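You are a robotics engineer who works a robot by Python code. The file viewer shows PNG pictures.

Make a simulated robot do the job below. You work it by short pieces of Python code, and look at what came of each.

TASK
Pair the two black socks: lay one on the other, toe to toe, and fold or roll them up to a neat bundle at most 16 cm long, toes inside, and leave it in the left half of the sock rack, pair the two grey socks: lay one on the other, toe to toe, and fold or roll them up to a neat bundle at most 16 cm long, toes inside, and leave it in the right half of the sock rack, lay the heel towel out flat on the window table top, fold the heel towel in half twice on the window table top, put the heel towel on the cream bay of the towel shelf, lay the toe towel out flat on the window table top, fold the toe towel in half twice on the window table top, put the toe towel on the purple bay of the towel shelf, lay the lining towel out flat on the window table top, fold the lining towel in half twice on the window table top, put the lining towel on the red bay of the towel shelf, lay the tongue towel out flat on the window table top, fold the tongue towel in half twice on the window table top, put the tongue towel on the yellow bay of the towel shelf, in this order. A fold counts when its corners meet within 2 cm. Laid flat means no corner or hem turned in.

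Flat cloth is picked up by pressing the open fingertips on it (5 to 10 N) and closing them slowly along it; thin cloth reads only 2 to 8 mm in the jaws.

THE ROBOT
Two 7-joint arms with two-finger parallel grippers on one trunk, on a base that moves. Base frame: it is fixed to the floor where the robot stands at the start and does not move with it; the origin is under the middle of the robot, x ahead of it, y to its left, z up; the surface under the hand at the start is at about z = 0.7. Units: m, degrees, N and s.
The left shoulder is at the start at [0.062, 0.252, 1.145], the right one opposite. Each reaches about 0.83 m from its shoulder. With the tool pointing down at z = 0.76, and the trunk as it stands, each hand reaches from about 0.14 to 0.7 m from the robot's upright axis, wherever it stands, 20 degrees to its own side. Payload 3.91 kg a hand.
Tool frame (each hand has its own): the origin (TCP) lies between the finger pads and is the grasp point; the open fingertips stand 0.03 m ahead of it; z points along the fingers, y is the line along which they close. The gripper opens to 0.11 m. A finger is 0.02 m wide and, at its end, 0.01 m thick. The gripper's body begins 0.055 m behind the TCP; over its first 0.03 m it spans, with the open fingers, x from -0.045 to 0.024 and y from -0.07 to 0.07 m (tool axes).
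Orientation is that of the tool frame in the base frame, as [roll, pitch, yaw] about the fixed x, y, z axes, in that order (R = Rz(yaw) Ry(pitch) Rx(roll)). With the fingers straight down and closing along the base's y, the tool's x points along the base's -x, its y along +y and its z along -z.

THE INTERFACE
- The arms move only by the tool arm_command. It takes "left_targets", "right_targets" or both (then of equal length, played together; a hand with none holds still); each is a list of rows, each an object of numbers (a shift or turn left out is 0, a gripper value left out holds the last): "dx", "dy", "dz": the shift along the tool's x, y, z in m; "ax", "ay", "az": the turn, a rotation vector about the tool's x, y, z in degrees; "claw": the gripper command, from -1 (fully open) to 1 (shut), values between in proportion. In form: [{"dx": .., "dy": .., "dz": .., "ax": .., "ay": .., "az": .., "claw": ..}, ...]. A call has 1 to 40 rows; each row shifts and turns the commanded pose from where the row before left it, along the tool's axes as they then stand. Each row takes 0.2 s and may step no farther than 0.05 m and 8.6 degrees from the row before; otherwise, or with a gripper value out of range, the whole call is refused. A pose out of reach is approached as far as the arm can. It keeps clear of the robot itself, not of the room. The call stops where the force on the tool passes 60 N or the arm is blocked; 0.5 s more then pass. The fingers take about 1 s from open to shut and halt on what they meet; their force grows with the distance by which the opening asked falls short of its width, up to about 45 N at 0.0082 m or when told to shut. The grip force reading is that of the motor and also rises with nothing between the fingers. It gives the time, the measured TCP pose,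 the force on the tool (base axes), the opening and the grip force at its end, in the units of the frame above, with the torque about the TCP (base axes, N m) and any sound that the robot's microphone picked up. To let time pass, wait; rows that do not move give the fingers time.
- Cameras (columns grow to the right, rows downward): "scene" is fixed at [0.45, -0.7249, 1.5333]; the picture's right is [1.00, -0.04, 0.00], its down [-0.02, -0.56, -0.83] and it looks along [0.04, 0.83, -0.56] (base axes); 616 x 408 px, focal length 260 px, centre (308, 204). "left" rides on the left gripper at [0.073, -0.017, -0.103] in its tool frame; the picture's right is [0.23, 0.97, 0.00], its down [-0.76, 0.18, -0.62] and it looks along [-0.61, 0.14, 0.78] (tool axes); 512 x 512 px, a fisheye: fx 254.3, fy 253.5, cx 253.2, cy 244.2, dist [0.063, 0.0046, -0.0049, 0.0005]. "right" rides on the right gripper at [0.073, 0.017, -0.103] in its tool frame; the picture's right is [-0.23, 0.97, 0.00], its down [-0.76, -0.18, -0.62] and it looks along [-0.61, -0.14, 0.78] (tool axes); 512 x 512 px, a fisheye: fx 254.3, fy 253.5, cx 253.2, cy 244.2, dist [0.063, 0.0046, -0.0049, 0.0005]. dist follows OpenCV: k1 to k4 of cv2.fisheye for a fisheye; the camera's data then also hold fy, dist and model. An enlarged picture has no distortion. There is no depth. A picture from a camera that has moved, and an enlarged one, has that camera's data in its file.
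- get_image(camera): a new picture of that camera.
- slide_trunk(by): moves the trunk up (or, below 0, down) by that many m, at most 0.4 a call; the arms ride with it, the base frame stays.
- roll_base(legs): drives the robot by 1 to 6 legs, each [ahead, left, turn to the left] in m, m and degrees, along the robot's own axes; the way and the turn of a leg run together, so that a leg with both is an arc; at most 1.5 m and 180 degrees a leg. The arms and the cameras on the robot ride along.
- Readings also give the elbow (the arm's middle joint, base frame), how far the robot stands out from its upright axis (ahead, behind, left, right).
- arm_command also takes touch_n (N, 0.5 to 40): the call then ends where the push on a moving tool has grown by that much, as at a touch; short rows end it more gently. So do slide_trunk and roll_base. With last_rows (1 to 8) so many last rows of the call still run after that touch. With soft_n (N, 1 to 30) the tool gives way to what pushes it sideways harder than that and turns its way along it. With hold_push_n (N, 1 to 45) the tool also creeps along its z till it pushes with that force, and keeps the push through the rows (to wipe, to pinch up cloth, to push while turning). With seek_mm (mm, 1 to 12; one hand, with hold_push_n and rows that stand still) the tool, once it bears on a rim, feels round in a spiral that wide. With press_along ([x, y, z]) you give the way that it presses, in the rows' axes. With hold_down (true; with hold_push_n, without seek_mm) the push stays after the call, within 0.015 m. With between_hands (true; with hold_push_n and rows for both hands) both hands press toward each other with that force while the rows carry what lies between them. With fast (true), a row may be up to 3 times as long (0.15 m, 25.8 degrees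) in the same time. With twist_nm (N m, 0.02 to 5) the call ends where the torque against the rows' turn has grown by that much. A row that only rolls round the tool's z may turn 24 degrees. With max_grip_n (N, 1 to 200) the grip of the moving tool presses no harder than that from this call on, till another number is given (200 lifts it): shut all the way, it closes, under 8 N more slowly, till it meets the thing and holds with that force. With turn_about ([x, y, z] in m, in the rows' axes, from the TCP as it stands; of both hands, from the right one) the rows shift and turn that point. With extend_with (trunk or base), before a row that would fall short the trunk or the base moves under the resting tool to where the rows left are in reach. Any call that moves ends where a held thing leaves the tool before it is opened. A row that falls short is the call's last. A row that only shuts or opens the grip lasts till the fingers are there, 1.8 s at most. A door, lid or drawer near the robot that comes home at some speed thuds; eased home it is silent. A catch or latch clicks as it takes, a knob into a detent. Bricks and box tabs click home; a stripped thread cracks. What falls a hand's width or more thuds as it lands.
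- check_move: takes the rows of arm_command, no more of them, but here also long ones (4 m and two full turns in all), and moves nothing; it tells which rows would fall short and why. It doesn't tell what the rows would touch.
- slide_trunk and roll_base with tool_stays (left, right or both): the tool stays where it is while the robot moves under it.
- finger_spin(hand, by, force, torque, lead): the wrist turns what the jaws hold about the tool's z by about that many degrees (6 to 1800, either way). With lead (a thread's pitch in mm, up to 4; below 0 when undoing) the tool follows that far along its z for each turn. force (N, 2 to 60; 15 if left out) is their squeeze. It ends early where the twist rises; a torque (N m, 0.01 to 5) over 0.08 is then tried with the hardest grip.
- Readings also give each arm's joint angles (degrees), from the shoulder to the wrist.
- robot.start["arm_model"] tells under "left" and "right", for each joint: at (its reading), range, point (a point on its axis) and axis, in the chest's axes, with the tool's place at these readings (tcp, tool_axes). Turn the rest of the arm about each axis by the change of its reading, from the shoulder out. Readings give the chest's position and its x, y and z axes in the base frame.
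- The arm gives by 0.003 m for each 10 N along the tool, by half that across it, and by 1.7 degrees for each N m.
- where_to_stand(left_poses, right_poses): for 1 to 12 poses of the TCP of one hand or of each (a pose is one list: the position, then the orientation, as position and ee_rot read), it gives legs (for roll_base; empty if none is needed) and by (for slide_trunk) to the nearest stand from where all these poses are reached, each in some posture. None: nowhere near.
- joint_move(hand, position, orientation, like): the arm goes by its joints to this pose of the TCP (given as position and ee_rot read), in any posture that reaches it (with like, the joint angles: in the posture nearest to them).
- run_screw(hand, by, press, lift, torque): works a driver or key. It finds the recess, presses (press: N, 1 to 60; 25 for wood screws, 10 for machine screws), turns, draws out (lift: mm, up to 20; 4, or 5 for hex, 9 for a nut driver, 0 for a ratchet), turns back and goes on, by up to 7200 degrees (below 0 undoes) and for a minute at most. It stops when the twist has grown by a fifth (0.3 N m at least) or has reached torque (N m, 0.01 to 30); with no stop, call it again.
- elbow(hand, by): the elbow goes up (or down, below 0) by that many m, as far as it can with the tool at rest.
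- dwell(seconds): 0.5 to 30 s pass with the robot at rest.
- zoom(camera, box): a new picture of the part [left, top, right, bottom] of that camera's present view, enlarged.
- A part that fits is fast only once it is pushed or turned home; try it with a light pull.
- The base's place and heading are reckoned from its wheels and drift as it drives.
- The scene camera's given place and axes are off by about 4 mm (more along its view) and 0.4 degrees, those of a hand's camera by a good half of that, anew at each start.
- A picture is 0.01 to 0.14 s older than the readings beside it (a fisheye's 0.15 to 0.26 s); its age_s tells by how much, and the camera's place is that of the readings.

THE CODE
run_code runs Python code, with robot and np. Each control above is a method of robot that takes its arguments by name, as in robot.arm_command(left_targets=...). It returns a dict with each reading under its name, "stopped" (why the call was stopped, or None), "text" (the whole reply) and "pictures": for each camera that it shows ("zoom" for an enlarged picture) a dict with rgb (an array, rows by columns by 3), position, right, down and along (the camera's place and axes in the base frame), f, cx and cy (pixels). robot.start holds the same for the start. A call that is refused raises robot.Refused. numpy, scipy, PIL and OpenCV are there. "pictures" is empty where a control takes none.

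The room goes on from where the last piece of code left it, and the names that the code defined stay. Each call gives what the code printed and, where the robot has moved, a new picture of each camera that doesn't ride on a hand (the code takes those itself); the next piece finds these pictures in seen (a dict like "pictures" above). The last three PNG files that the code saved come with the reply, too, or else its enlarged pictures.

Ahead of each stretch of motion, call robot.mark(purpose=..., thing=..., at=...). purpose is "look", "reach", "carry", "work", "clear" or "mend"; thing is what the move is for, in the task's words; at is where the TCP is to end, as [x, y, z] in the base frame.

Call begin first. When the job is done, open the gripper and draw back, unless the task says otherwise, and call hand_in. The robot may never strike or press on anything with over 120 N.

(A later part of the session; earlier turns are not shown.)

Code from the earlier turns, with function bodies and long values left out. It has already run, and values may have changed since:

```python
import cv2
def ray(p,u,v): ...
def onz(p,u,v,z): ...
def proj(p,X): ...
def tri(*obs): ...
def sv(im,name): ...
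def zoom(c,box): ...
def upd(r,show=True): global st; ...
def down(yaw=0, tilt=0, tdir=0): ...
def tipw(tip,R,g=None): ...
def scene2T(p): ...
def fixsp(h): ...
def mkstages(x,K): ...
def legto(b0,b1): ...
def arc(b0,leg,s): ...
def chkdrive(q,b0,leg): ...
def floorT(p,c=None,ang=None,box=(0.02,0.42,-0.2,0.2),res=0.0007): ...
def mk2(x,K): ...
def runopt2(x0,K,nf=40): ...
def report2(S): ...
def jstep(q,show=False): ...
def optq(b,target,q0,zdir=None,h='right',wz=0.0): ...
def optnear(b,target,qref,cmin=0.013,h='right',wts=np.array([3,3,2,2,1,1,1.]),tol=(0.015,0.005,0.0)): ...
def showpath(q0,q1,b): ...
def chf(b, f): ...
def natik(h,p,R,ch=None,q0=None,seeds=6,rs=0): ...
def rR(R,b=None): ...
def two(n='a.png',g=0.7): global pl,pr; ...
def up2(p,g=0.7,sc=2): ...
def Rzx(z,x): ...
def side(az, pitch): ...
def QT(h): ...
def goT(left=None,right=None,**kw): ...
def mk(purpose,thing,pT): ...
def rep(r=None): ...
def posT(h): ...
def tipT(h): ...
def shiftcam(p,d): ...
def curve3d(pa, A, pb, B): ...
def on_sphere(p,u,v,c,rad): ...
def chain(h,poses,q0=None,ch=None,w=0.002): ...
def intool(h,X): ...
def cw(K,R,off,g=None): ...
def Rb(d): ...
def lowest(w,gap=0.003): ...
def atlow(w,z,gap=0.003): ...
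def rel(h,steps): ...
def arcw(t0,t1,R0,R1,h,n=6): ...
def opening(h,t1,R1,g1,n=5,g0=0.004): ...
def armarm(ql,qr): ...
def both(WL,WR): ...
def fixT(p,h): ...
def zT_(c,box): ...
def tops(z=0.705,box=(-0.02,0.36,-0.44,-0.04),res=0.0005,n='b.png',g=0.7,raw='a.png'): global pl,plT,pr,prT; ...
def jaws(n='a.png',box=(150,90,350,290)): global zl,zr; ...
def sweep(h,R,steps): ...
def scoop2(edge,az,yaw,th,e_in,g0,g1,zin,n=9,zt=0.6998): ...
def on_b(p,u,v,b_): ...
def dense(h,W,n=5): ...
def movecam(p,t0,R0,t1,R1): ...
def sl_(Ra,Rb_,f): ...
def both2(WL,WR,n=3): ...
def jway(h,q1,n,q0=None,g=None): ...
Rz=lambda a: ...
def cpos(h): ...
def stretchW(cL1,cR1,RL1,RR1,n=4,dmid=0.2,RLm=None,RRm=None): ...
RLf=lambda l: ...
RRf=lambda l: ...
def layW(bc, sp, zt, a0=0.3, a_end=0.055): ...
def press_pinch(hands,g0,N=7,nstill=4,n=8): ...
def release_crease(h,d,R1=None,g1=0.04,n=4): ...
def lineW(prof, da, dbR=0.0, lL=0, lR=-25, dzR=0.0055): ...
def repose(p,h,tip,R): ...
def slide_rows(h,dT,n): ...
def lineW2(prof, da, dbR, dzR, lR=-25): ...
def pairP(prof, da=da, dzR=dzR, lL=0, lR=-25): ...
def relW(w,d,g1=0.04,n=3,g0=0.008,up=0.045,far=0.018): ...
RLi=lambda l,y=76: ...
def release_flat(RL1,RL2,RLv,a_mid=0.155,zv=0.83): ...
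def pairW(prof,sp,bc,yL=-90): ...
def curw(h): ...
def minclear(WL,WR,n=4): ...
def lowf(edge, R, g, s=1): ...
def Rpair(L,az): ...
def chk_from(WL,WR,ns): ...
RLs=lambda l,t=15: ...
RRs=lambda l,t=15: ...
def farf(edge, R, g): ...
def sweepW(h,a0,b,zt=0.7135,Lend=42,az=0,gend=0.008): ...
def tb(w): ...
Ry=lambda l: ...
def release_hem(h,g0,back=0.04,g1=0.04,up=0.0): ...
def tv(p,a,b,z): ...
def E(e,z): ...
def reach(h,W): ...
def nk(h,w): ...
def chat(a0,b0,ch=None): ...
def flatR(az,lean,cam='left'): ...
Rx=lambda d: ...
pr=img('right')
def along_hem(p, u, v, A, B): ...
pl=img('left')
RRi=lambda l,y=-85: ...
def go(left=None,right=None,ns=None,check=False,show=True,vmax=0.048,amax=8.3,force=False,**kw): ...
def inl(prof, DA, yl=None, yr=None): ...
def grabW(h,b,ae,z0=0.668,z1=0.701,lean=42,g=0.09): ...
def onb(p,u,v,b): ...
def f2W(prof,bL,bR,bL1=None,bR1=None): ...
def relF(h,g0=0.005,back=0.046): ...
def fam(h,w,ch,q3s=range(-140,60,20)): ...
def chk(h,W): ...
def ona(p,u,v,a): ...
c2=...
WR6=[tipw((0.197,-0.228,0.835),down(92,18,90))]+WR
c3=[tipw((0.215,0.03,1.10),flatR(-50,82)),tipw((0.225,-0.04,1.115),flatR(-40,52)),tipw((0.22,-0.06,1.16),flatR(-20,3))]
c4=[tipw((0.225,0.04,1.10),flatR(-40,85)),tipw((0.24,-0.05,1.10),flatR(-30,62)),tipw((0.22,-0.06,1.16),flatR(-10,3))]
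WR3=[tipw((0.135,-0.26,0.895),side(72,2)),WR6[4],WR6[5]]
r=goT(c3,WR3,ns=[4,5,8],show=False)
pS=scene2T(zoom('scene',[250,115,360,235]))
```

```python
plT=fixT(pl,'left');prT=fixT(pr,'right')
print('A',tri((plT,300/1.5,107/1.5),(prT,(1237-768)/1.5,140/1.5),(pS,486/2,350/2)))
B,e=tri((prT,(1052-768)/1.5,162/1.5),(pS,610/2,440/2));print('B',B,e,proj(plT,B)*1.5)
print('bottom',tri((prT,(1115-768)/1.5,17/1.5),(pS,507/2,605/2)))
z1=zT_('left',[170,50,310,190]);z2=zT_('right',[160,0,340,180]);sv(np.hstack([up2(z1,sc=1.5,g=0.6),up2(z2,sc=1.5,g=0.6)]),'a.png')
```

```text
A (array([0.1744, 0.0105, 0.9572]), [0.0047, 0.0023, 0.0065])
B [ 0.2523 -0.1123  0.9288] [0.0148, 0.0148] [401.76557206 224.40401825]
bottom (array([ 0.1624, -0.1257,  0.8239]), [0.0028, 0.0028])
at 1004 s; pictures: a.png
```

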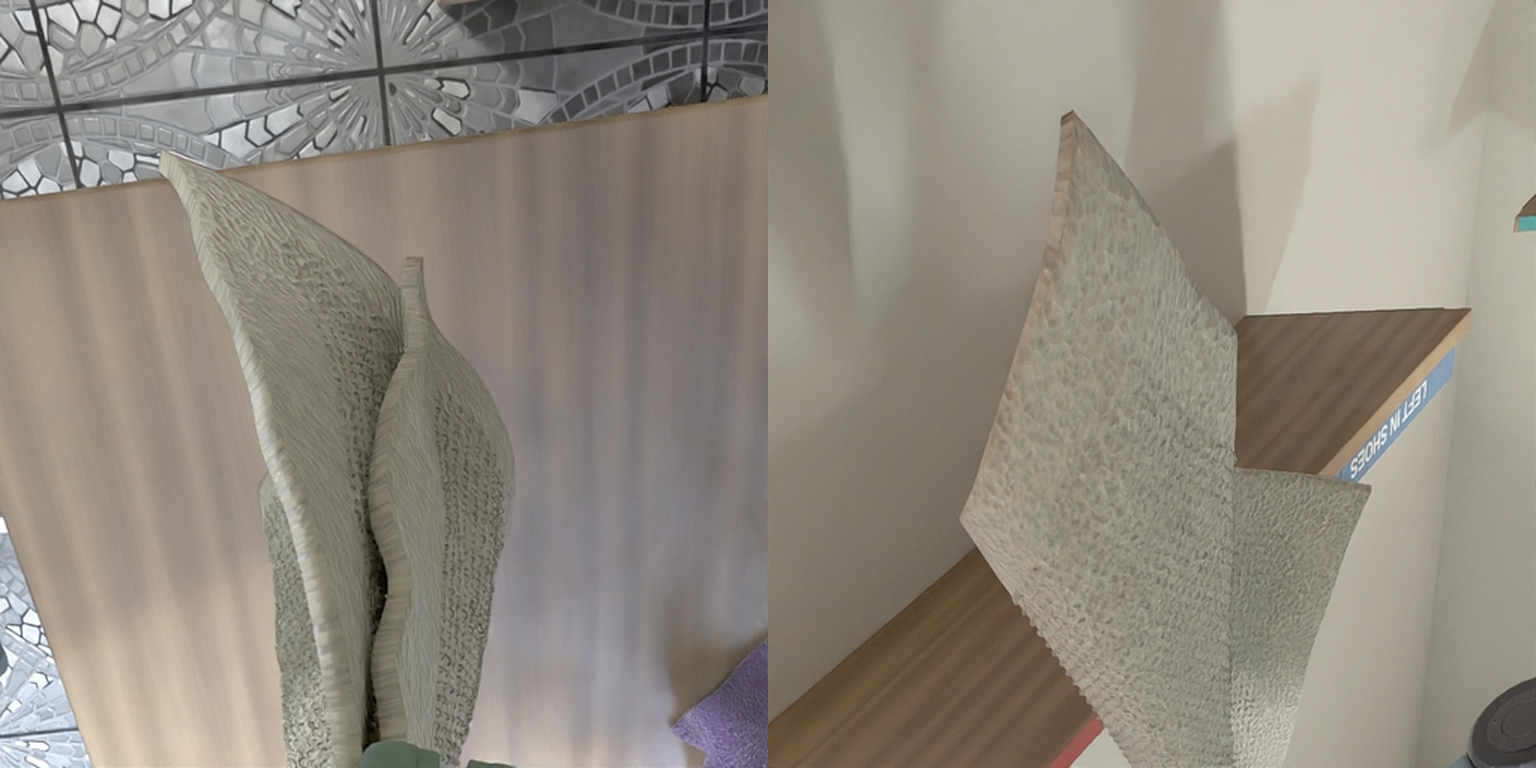

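```python
t0=tipT('left')
WL=[tipw(t0,down(-85)),tipw(t0,down(-58)),tipw(t0,down(-32)),tipw(t0,down(-10))]
tR=tipT('right');t1=np.array([0.122,-0.168,0.946])
WR=[tipw(tR+(t1-tR)*f,side(50,18)) for f in(0.05,0.3,0.7,1)]
mk('reach','heel towel',WR[-1][0]);r=goT(WL,WR,ns=[5,4,4,5],show=False);rep(r)
upd(robot.dwell(seconds=3),False)
two('a.png');plT=fixT(pl,'left');prT=fixT(pr,'right');pS=scene2T(zoom('scene',[250,115,360,235]));sv(up2(pS,sc=2),'b.png')
```

```text
t 1007.9 stop None
  left tip [ 0.221 -0.061  1.162] gap 0.0026 F [-0.1, 0.5, 0.0] q [151.7, 19.8, -95.3, 83.0, 121.5, -100.4, 55.7] (0.133, 'finger/shelf')
  right tip [ 0.119 -0.166  0.944] gap 0.0342 F [0.1, 0.7, 0.7] q [14.0, 26.8, -30.8, 130.5, 129.6, -10.3, -111.2] (0.104, 'cam/top')
at 1011 s; pictures: scene, a.png, b.png
```

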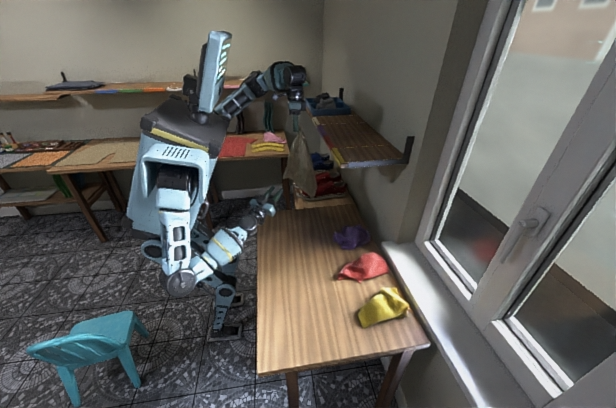

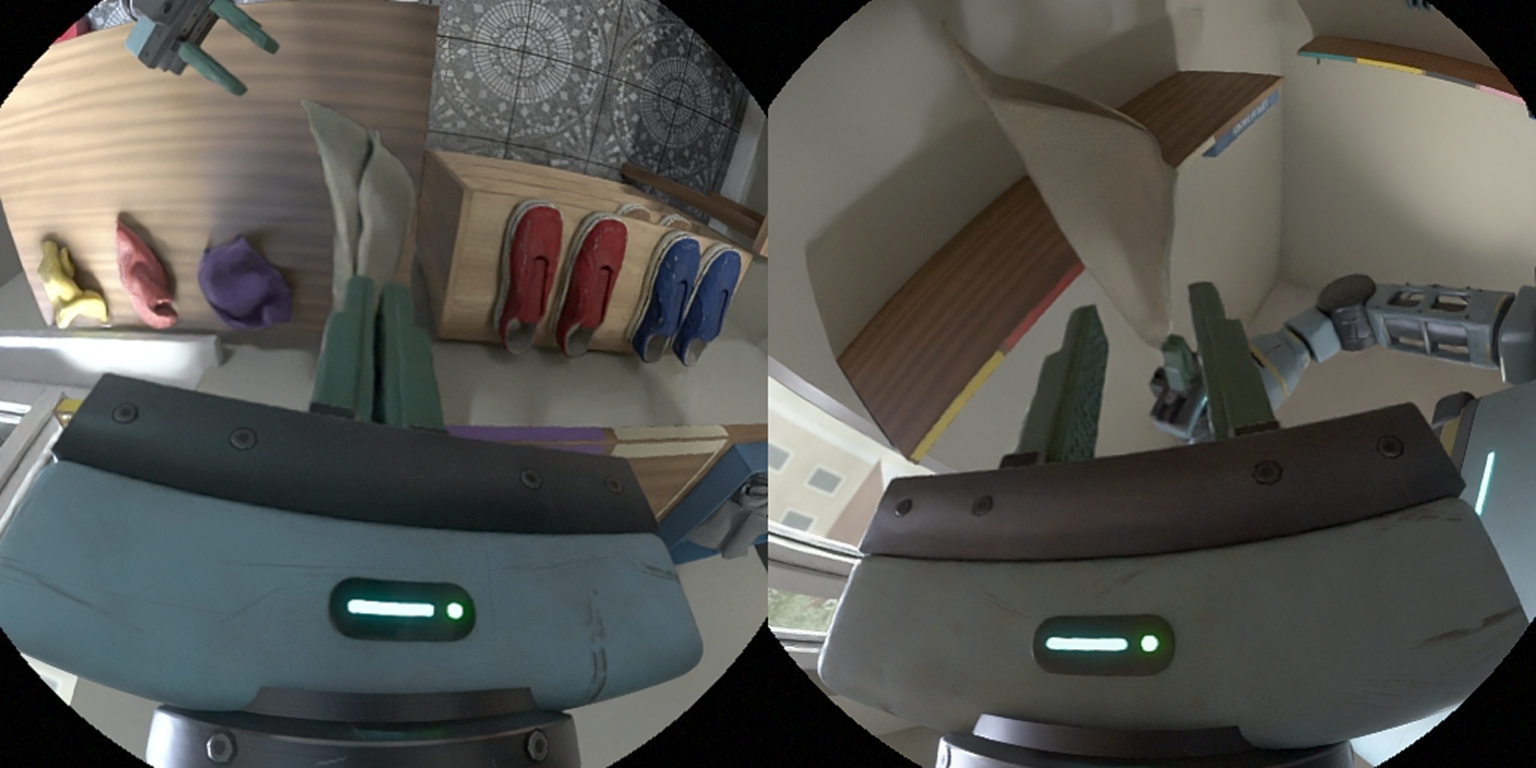

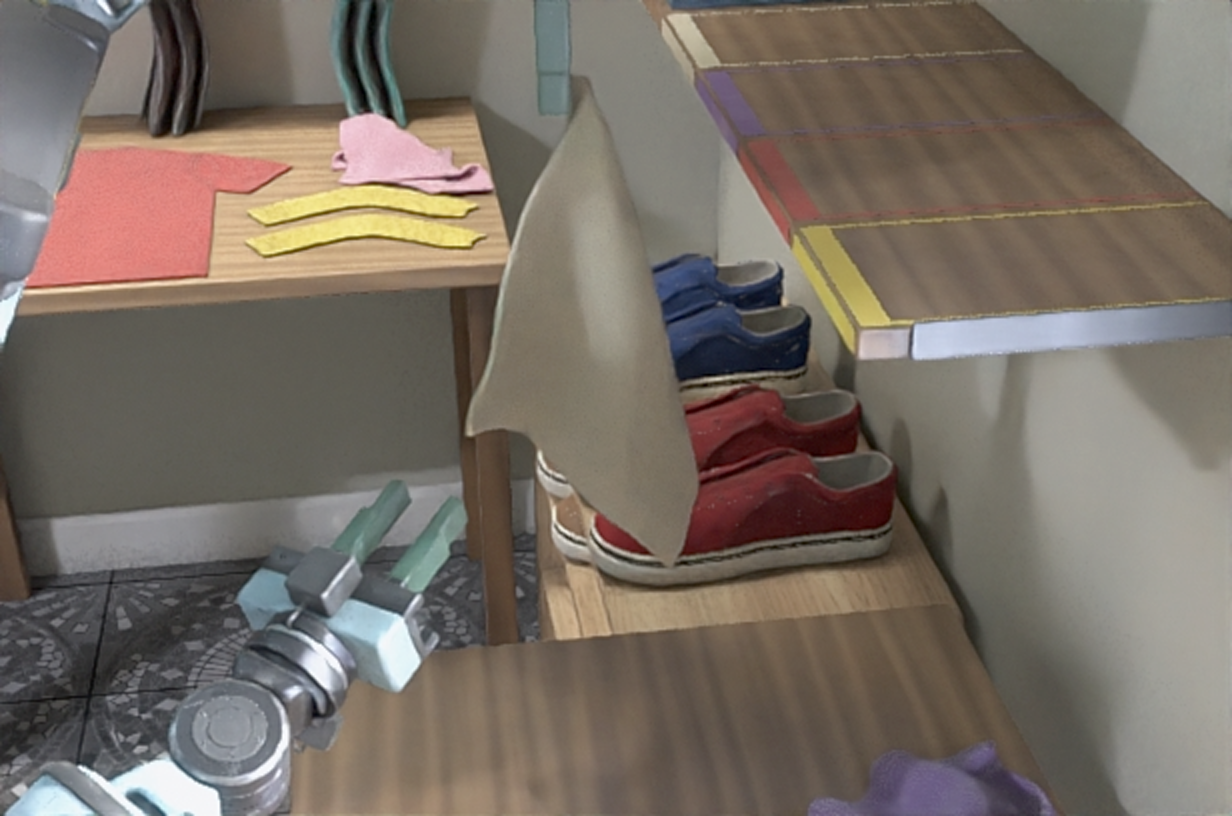

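```python
z1=zT_('left',[150,20,270,140]);z2=zT_('right',[210,50,330,170]);sv(np.hstack([up2(z1,sc=1.5,g=0.6),up2(z2,sc=1.5,g=0.6)]),'a.png')
print(tri((plT,303/1.5,101/1.5),(prT,(1172-768)/1.5,168/1.5),(pS,468/2,435/2)))
```

```text
(array([ 0.1456, -0.1105,  0.9373]), [0.0185, 0.0194, 0.0142])
at 1011 s; pictures: a.png
```

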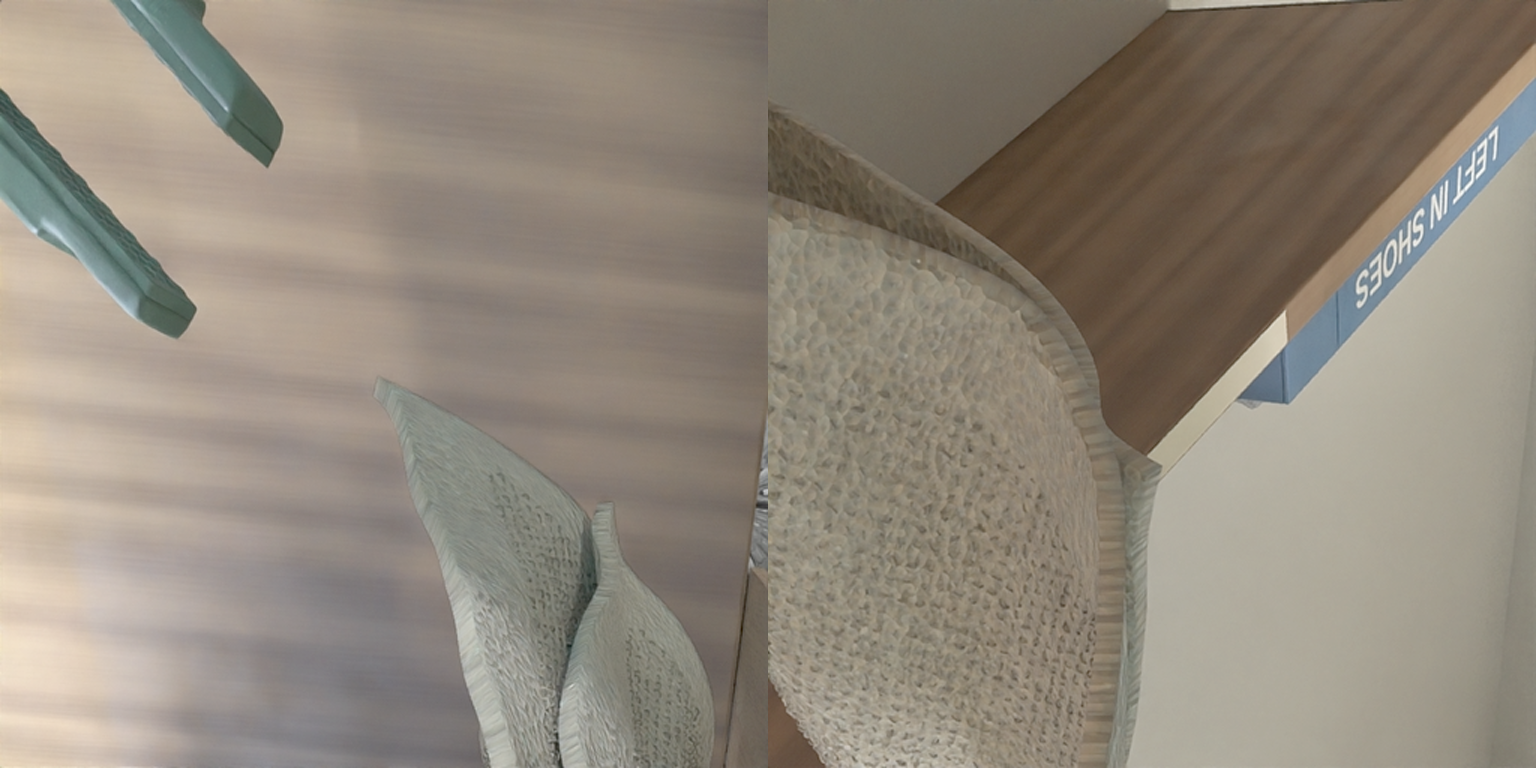

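```python
K,e=tri((z1,380/1.5,385/1.5),(pS,468/2,435/2));print(K,e,intool('right',K),proj(prT,K))
u,v=proj(prT,K);z2=zT_('right',[int(u)-45,int(v)-45,int(u)+45,int(v)+45]);a_=up2(z2,sc=1.5,g=0.6)
o,d=ray(z1,380/1.5,385/1.5)
for z in(0.94,0.95,0.96,0.97):
    X=o+d*(z-o[2])/d[2];u,v=proj(z2,X)*1.5;cv2.circle(a_,(int(u),int(v)),3,(255,0,0),1);cv2.putText(a_,str(z),(int(u)+8,int(v)),0,0.4,(255,0,0))
sv(a_,'a.png')
```

```text
[ 0.1457 -0.1252  0.9614] [0.0019, 0.0019] [-0.0015  0.0057  0.081 ] [258.90332311 175.35399852]
at 1011 s; pictures: a.png
```

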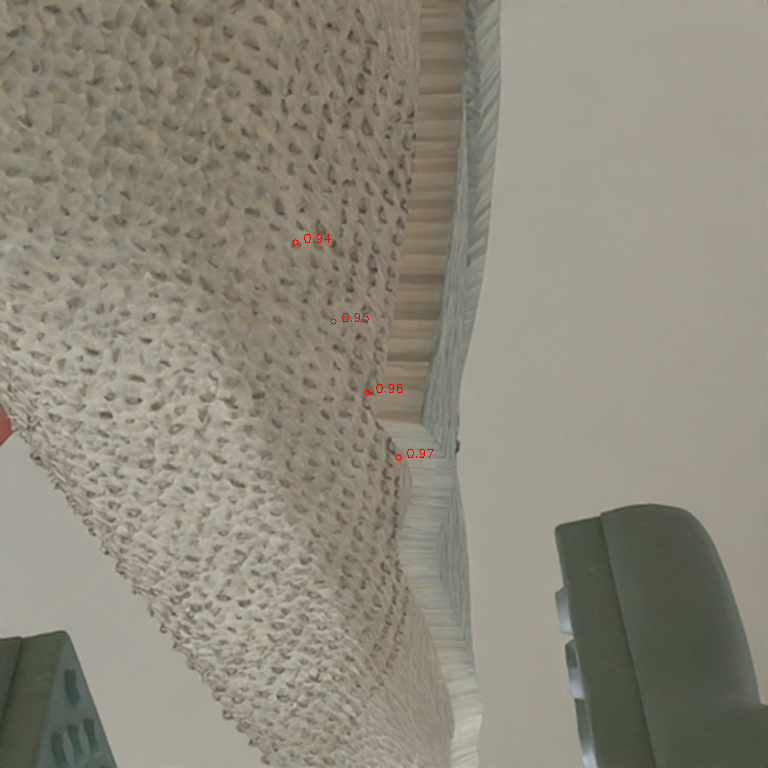

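```python
K,e=tri((z1,380/1.5,385/1.5),(z2,400/1.5,420/1.5));print(K,e)
R=side(52,18);offR=np.array([0.006,0.0,0.007])
W=[cw(K,R,offR+[0,0,0.035],0.03),cw(K,R,offR,0.028),cw(K,R,offR,0.012),cw(K,R,offR,0.0)]
mk('reach','heel towel',W[-1][0]);r=goT(None,W,ns=[2,3,1,3],show=False);rep(r)
z1=zT_('left',[150,20,270,140]);z2=zT_('right',[200,140,320,260]);sv(np.hstack([up2(z1,sc=1.5,g=0.6),up2(z2,sc=1.5,g=0.6)]),'a.png')
```

```text
[ 0.1471 -0.1239  0.9652] [0.0008, 0.0008]
t 1022.9 stop None
  left tip [ 0.221 -0.061  1.162] gap 0.0026 F [0.4, 0.3, -0.9] q [151.7, 19.8, -95.3, 83.0, 121.5, -100.4, 55.6] (0.133, 'finger/shelf')
  right tip [ 0.162 -0.112  0.979] gap 0.0043 F [-0.9, -0.4, -0.3] q [36.7, 28.1, -48.2, 127.0, 129.3, 6.2, -104.2] (0.097, 'fore/top')
at 1023 s; pictures: scene, a.png
```

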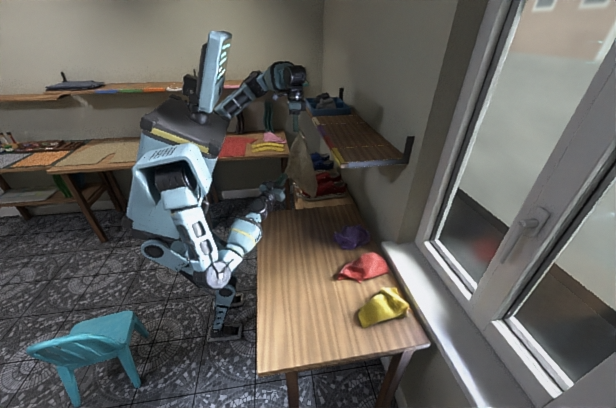

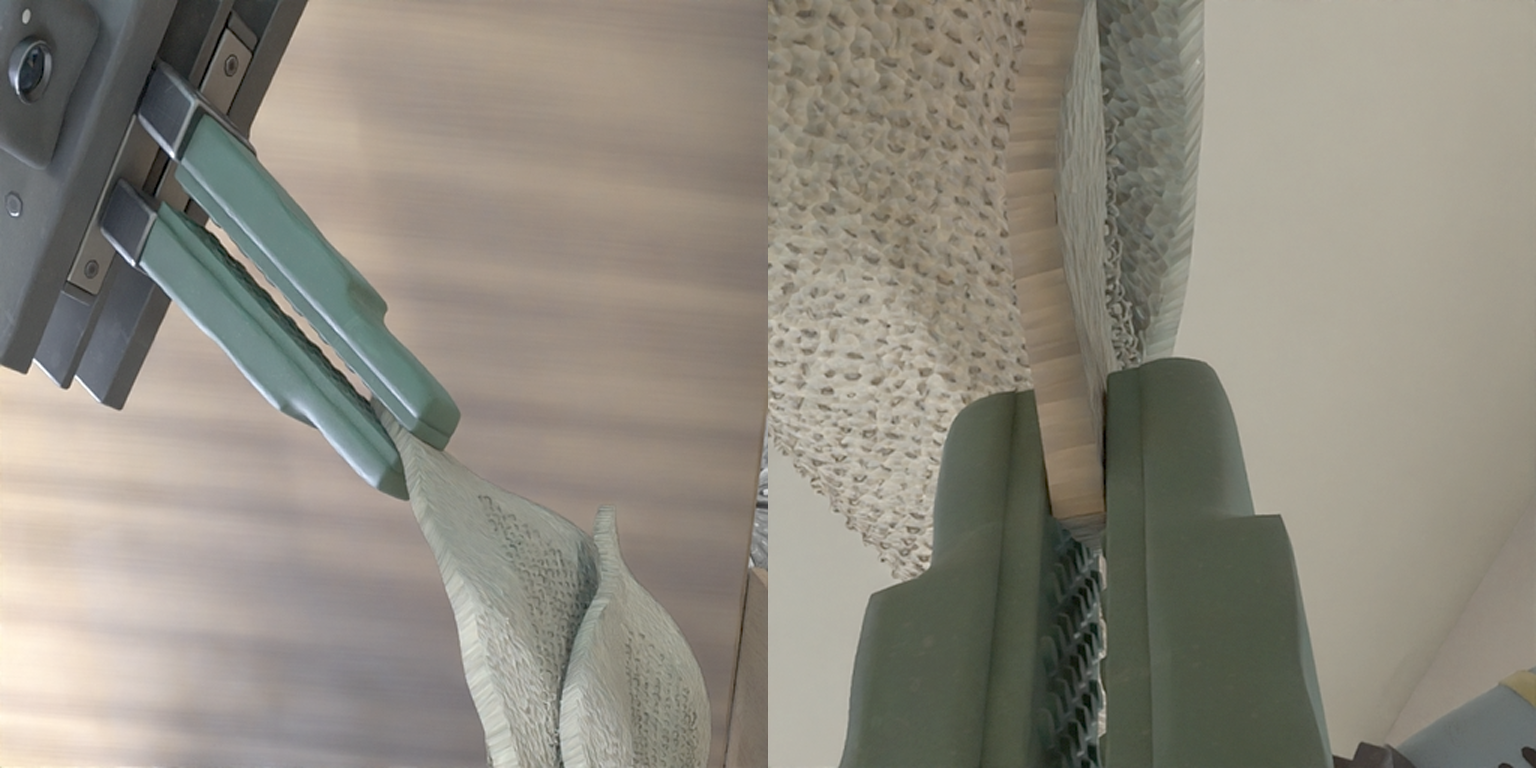

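```python
K,e=tri((z1,372/1.5,400/1.5),(z2,(1078-768)/1.5,515/1.5));offR=intool('right',K);offR[1]=0;print(K,e,offR)
offL=np.array([-0.008,0,0.004]);print(np.linalg.norm(cpos('left')-cpos('right')))
bc=-0.152;sp=0.238
RLh=lambda l: RLs(l,3)
WL,WR=stretchW((0.28,bc+sp/2,0.99),(0.28,bc-sp/2,0.99),RLh(45),RRf(45),n=4,dmid=0.215,RRm=side(85,0))
minclear(WL,WR)
mk('work','heel towel',WL[-1][0])
r=goT(WL,WR,ns=[4,4,5,6],show=False);rep(r)
two('a.png');pS=scene2T(zoom('scene',[240,130,380,270]));sv(up2(pS,sc=1.5),'b.png')
```

```text
[ 0.1499 -0.125   0.966 ] [0.0019, 0.0019] [0.0067 0.     0.009 ]
0.2432414979990491
armarm (0.167, 'body', 'finger', 11) L (0.06, 'body/shelf', 11) R (0.067, 'body/shelf', 14) err 0
t 1027.2 stop None
  left tip [ 0.301 -0.028  0.97 ] gap 0.0026 F [0.5, -0.2, 0.1] q [138.8, 32.3, -115.3, 121.5, 50.6, -68.7, 11.2] (0.064, 'body/shelf')
  right tip [ 0.291 -0.256  0.978] gap 0.0027 F [1.2, -0.6, 1.1] q [114.1, 48.7, -87.6, 124.1, 49.1, -60.5, -13.8] (0.066, 'body/shelf')
at 1028 s; pictures: scene, a.png, b.png
```

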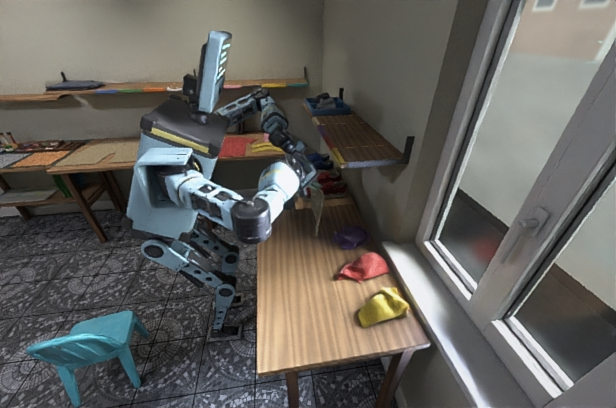

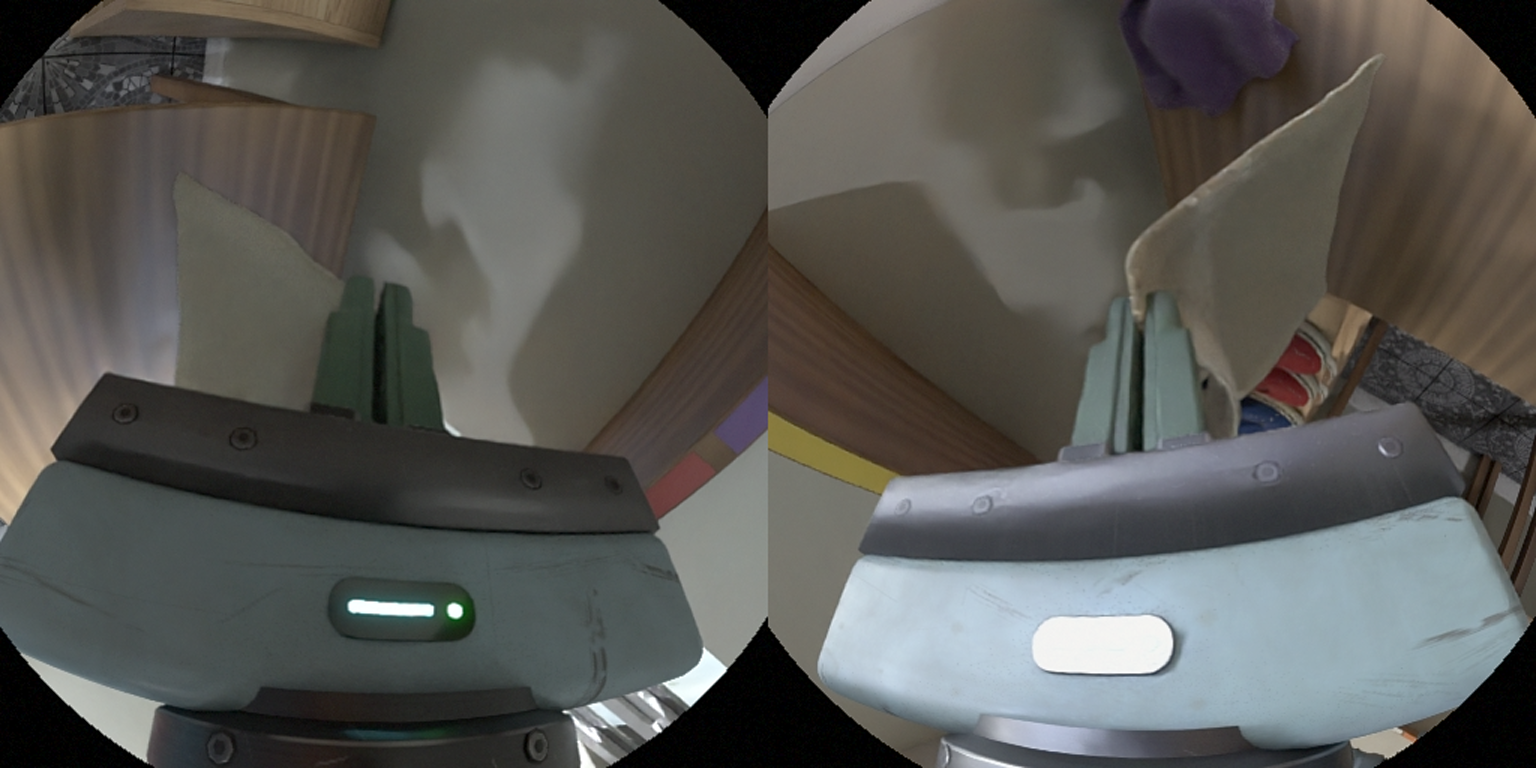

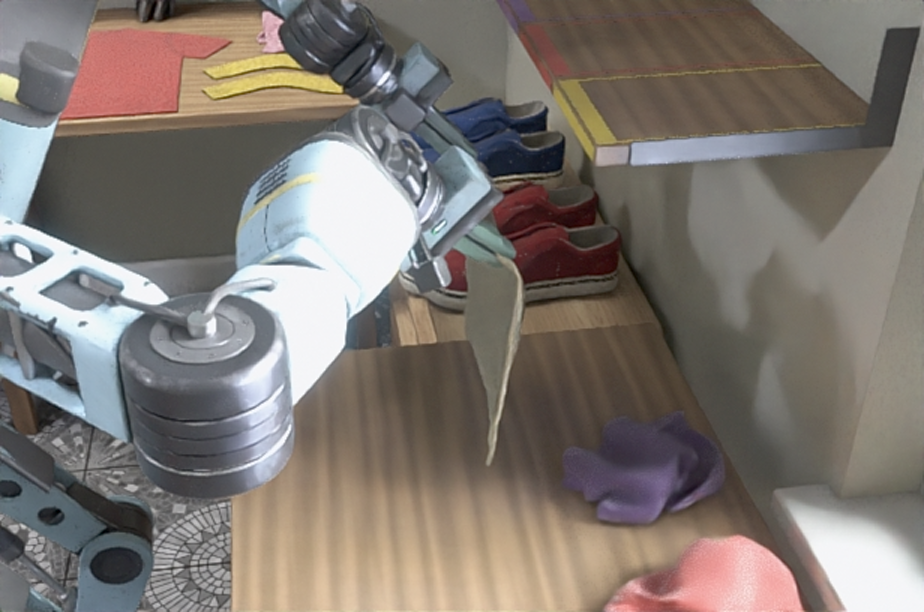

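```python
plT=fixT(pl,'left');prT=fixT(pr,'right')
print(tri((prT,(1382-768)/1.5,55/1.5),(pS,488/1.5,464/1.5)),[onz(plT,180/1.5,172/1.5,z).round(3) for z in(0.73,0.745)])
def layW2(bc,sp,zt,a0=0.30,a_end=0.055,RL=RLf,RR=RRf):
    prof=[(a0-0.004,zt+0.012,48),(a0-0.022,zt-0.008,46),(a0-0.055,zt-0.024,43),(a0-0.11,zt-0.064,37),(a_end+0.068,0.803,28),(a_end+0.019,0.748,22),(a_end,0.73,20)]
    WL=[cw((a,bc+sp/2,z),RL(l),offL) for a,z,l in prof];WR=[cw((a,bc-sp/2,z),RR(l),offR) for a,z,l in prof]
    WL[-1]=atlow(WL[-1],0.705);WR[-1]=atlow(WR[-1],0.705)
    return WL,WR
WL,WR=layW2(bc,0.242,0.946,a0=0.29,a_end=0.055,RL=RLh)
minclear(WL,WR)
mk('work','heel towel',WL[-1][0])
r=goT(WL,WR,ns=[2,2,2,3,4,3,2],show=False);rep(r)
tops(0.704,(-0.02,0.38,-0.34,0.04),0.0005)
```

```text
(array([ 0.2714, -0.2942,  0.7456]), [0.0031, 0.0031]) [array([ 0.305, -0.043,  0.73 ]), array([ 0.3  , -0.039,  0.745])]
armarm (0.177, 'body', 'body', 0) L (0.029, 'finger/top', 27) R (0.03, 'finger/top', 27) err 0
t 1032.2 stop None
  left tip [ 0.063 -0.024  0.711] gap 0.0026 F [0.3, -0.2, 0.3] q [104.0, 27.0, -126.8, 133.1, 30.6, -77.8, 33.6] (0.031, 'finger/top')
  right tip [ 0.062 -0.26   0.714] gap 0.0027 F [0.1, -0.6, 0.3] q [81.6, 52.1, -105.0, 135.2, 20.5, -58.7, 5.3] (0.03, 'finger/top')
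at 1032 s; pictures: scene, b.png, a.png
```

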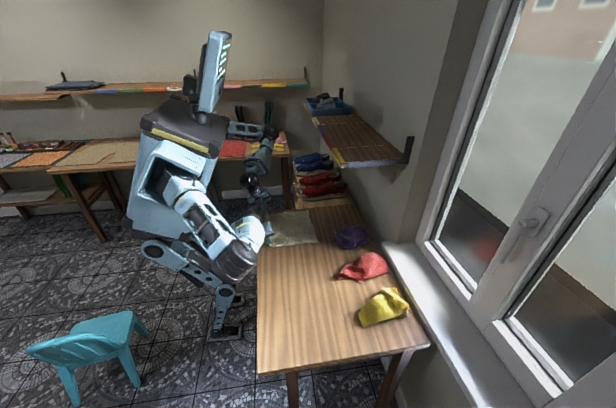

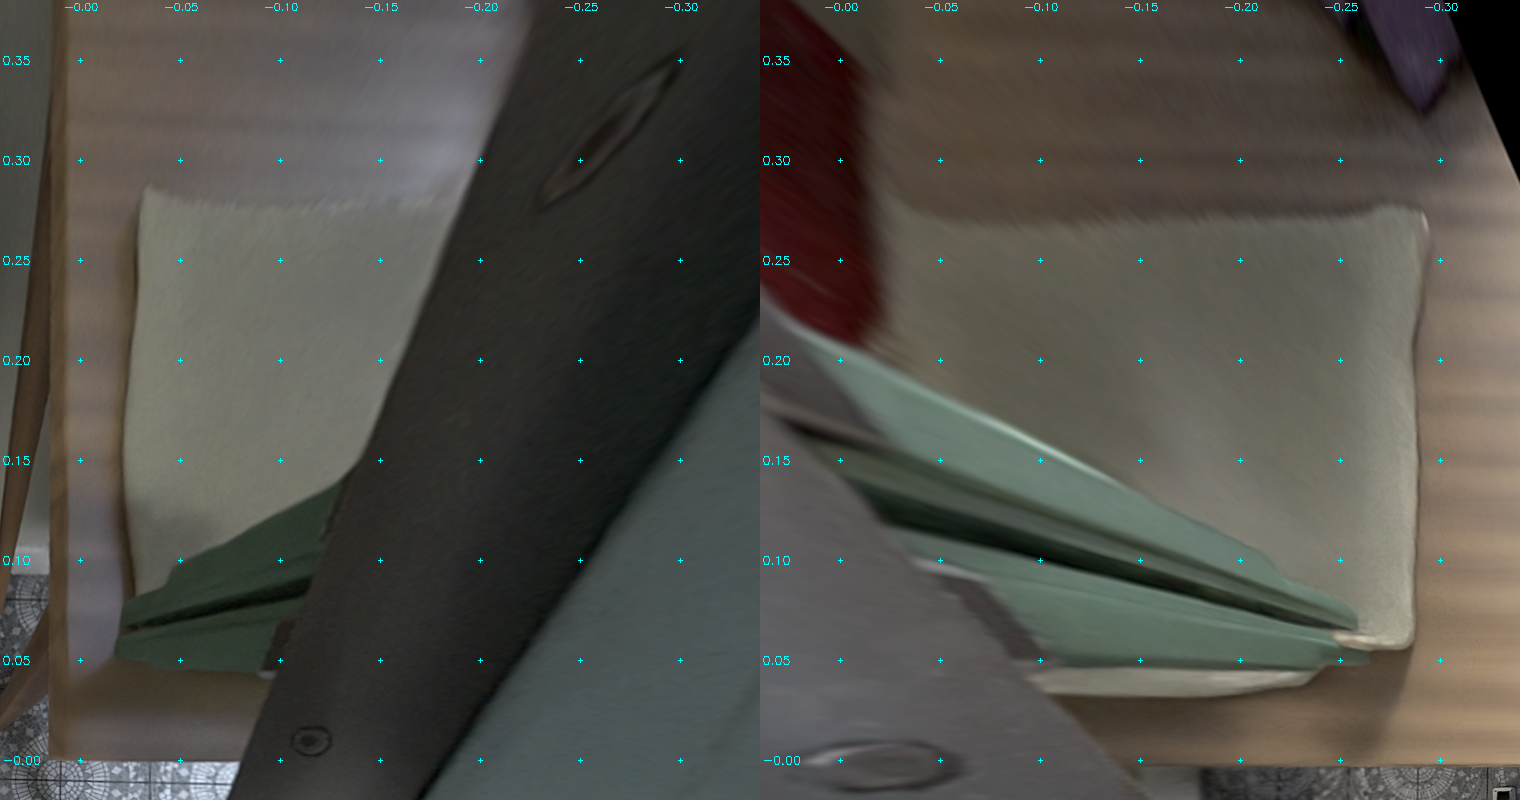

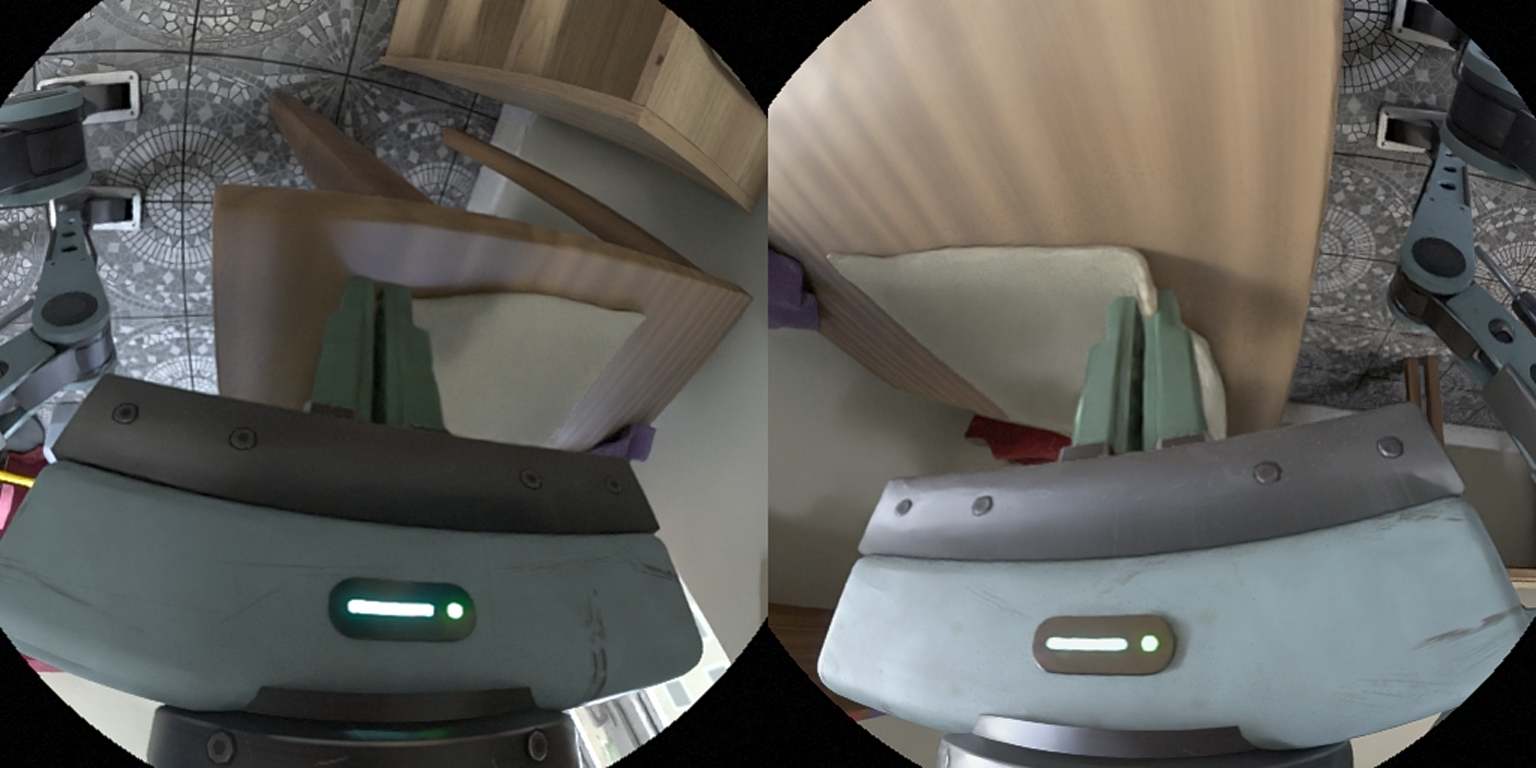

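```python
def relflat(bm,aL=0.05,aR=0.262,RLe=None,RRe=None):
    out=[]
    for h,s,Re in(('left',1,RLe or RLf),('right',-1,RRe or RRf)):
        t=tipT(h);R0=QT(h)
        w=[tipw(t+np.array([-0.03,0.004*s,0.014])*(i+1)/4,sl_(R0,Re(16),(i+1)/4),0.004+0.041*(i+1)/4) for i in range(4)]+[tipw(t+[-0.028,0.004*s,0.04],Re(11))]
        out.append(w)
    WL=out[0]+[tipw((0.04,bm+0.07,0.778),Rb(6)*down(-58,6,-90)),tipw((0.047,bm+0.025,0.788),Rb(3)*down(-27,2,-90)),tipw((aL,bm,0.79),down(0),0.046)]
    WR=out[1]+[tipw((0.10,bm-0.105,0.785),Rb(10)*down(118,14,90)),tipw((0.20,bm-0.06,0.797),Rb(8)*down(150,6,90)),tipw((aR,bm,0.795),Rb(7)*down(180),0.046)]
    return WL,WR
WL,WR=relflat(-0.156,RLe=RLh);minclear(WL,WR)
mk('clear','heel towel',WL[4][0]);r=goT(WL[:5],WR[:5],ns=[1,1,1,1,2],show=False)
mk('reach','heel towel',WL[-1][0]);r=goT(WL[5:],WR[5:],ns=[4,4,4],show=False);rep(r)
tops(0.704,(-0.02,0.38,-0.34,0.04),0.0005,raw=None);pS=scene2T(zoom('scene',[250,195,340,255]));sv(up2(pS,sc=2),'c.png')
```

```text
armarm (0.057, 'fore', 'fore', 31) L (0.032, 'finger/top', 0) R (0.032, 'finger/top', 0) err 0
t 1036.9 stop None
  left tip [ 0.052 -0.156  0.79 ] gap 0.0458 F [-0.4, 0.3, -0.2] q [97.1, 10.3, -94.7, 116.3, 68.5, -91.6, 107.6] (0.12, 'finger/top')
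  right tip [ 0.261 -0.154  0.797] gap 0.0453 F [0.3, -0.7, -0.7] q [113.8, 11.8, -105.5, 86.4, 80.5, -71.7, -104.0] (0.078, 'fore/shelf')
at 1037 s; pictures: scene, b.png, c.png
```

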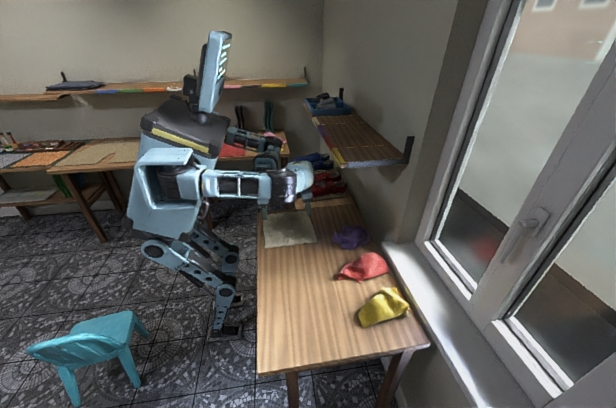

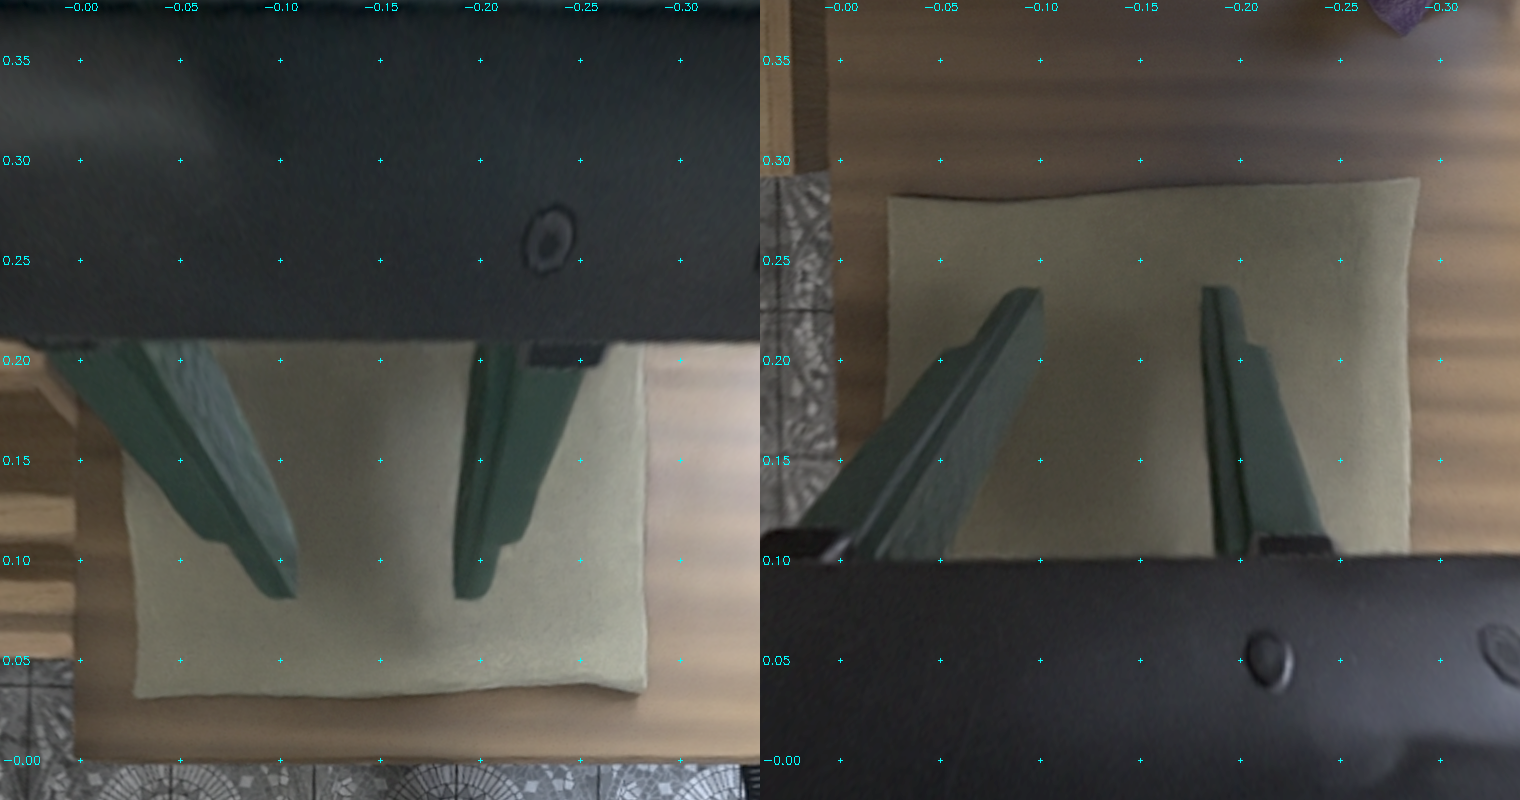

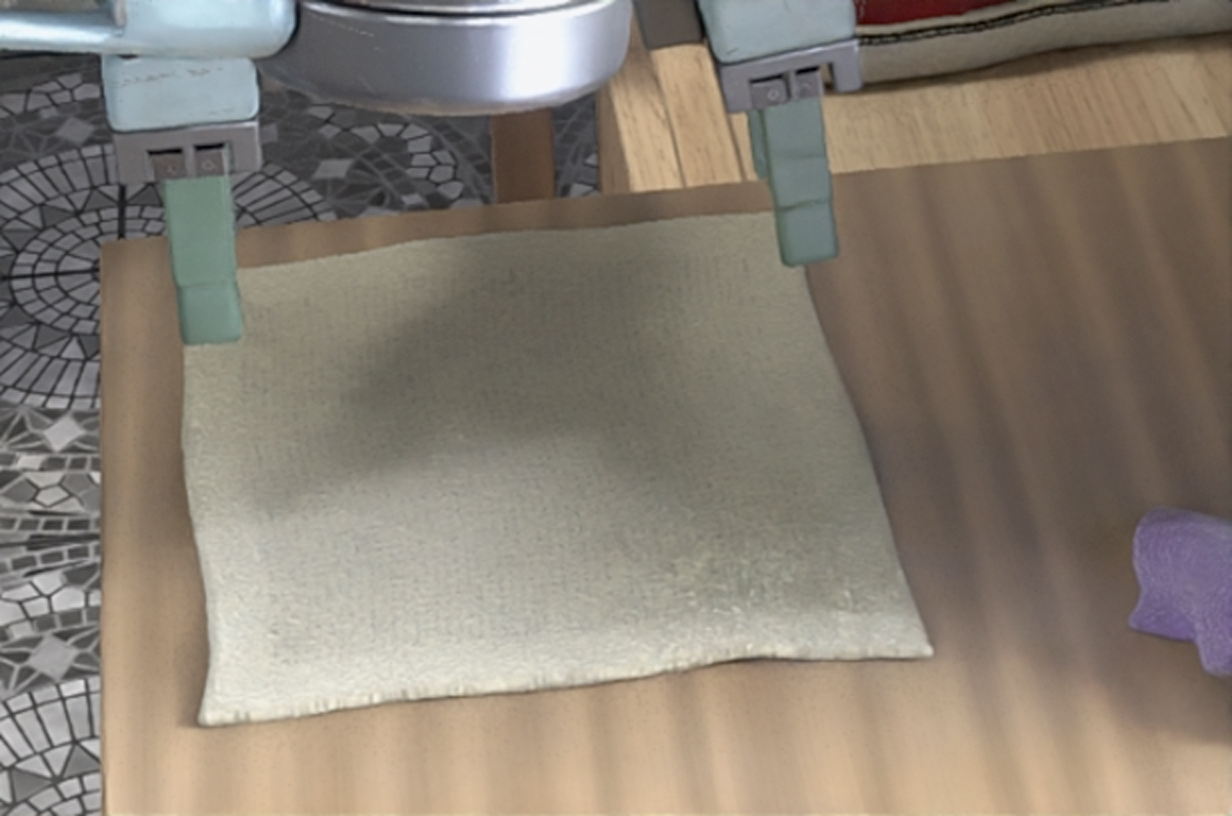

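```python
yw=0.0
pL=np.array([0.052,-0.147,0.7065]);pR=np.array([0.267,-0.1475,0.7065])
WL=[tipw(pL+[0,-0.002,0.025],down(yw),0.046),tipw(pL,down(yw))];WR=[tipw(pR+[-0.002,-0.002,0.025],Rb(2)*down(180+yw),0.046),tipw(pR,down(180+yw))]
mk('reach','heel towel',WL[-1][0])
r=goT(WL,WR,ns=[3,3],show=False)
mk('work','heel towel',WL[-1][0])
r=press_pinch(['left','right'],0.046,7,nstill=3);rep(r)
tops(0.704,(-0.02,0.34,-0.32,0.02),0.00045,raw=None)
```

```text
t 1046.1 stop None
  left tip [ 0.052 -0.149  0.704] gap 0.0069 F [1.1, -0.7, 7.2] q [89.2, 11.8, -101.4, 109.5, 58.0, -83.9, 102.8] (0.033, 'finger/top')
  right tip [ 0.269 -0.146  0.704] gap 0.0065 F [-1.0, 0.3, 7.0] q [102.8, 5.1, -106.4, 67.0, 83.0, -68.0, -115.5] (0.032, 'finger/top')
at 1046 s; pictures: scene, b.png
```

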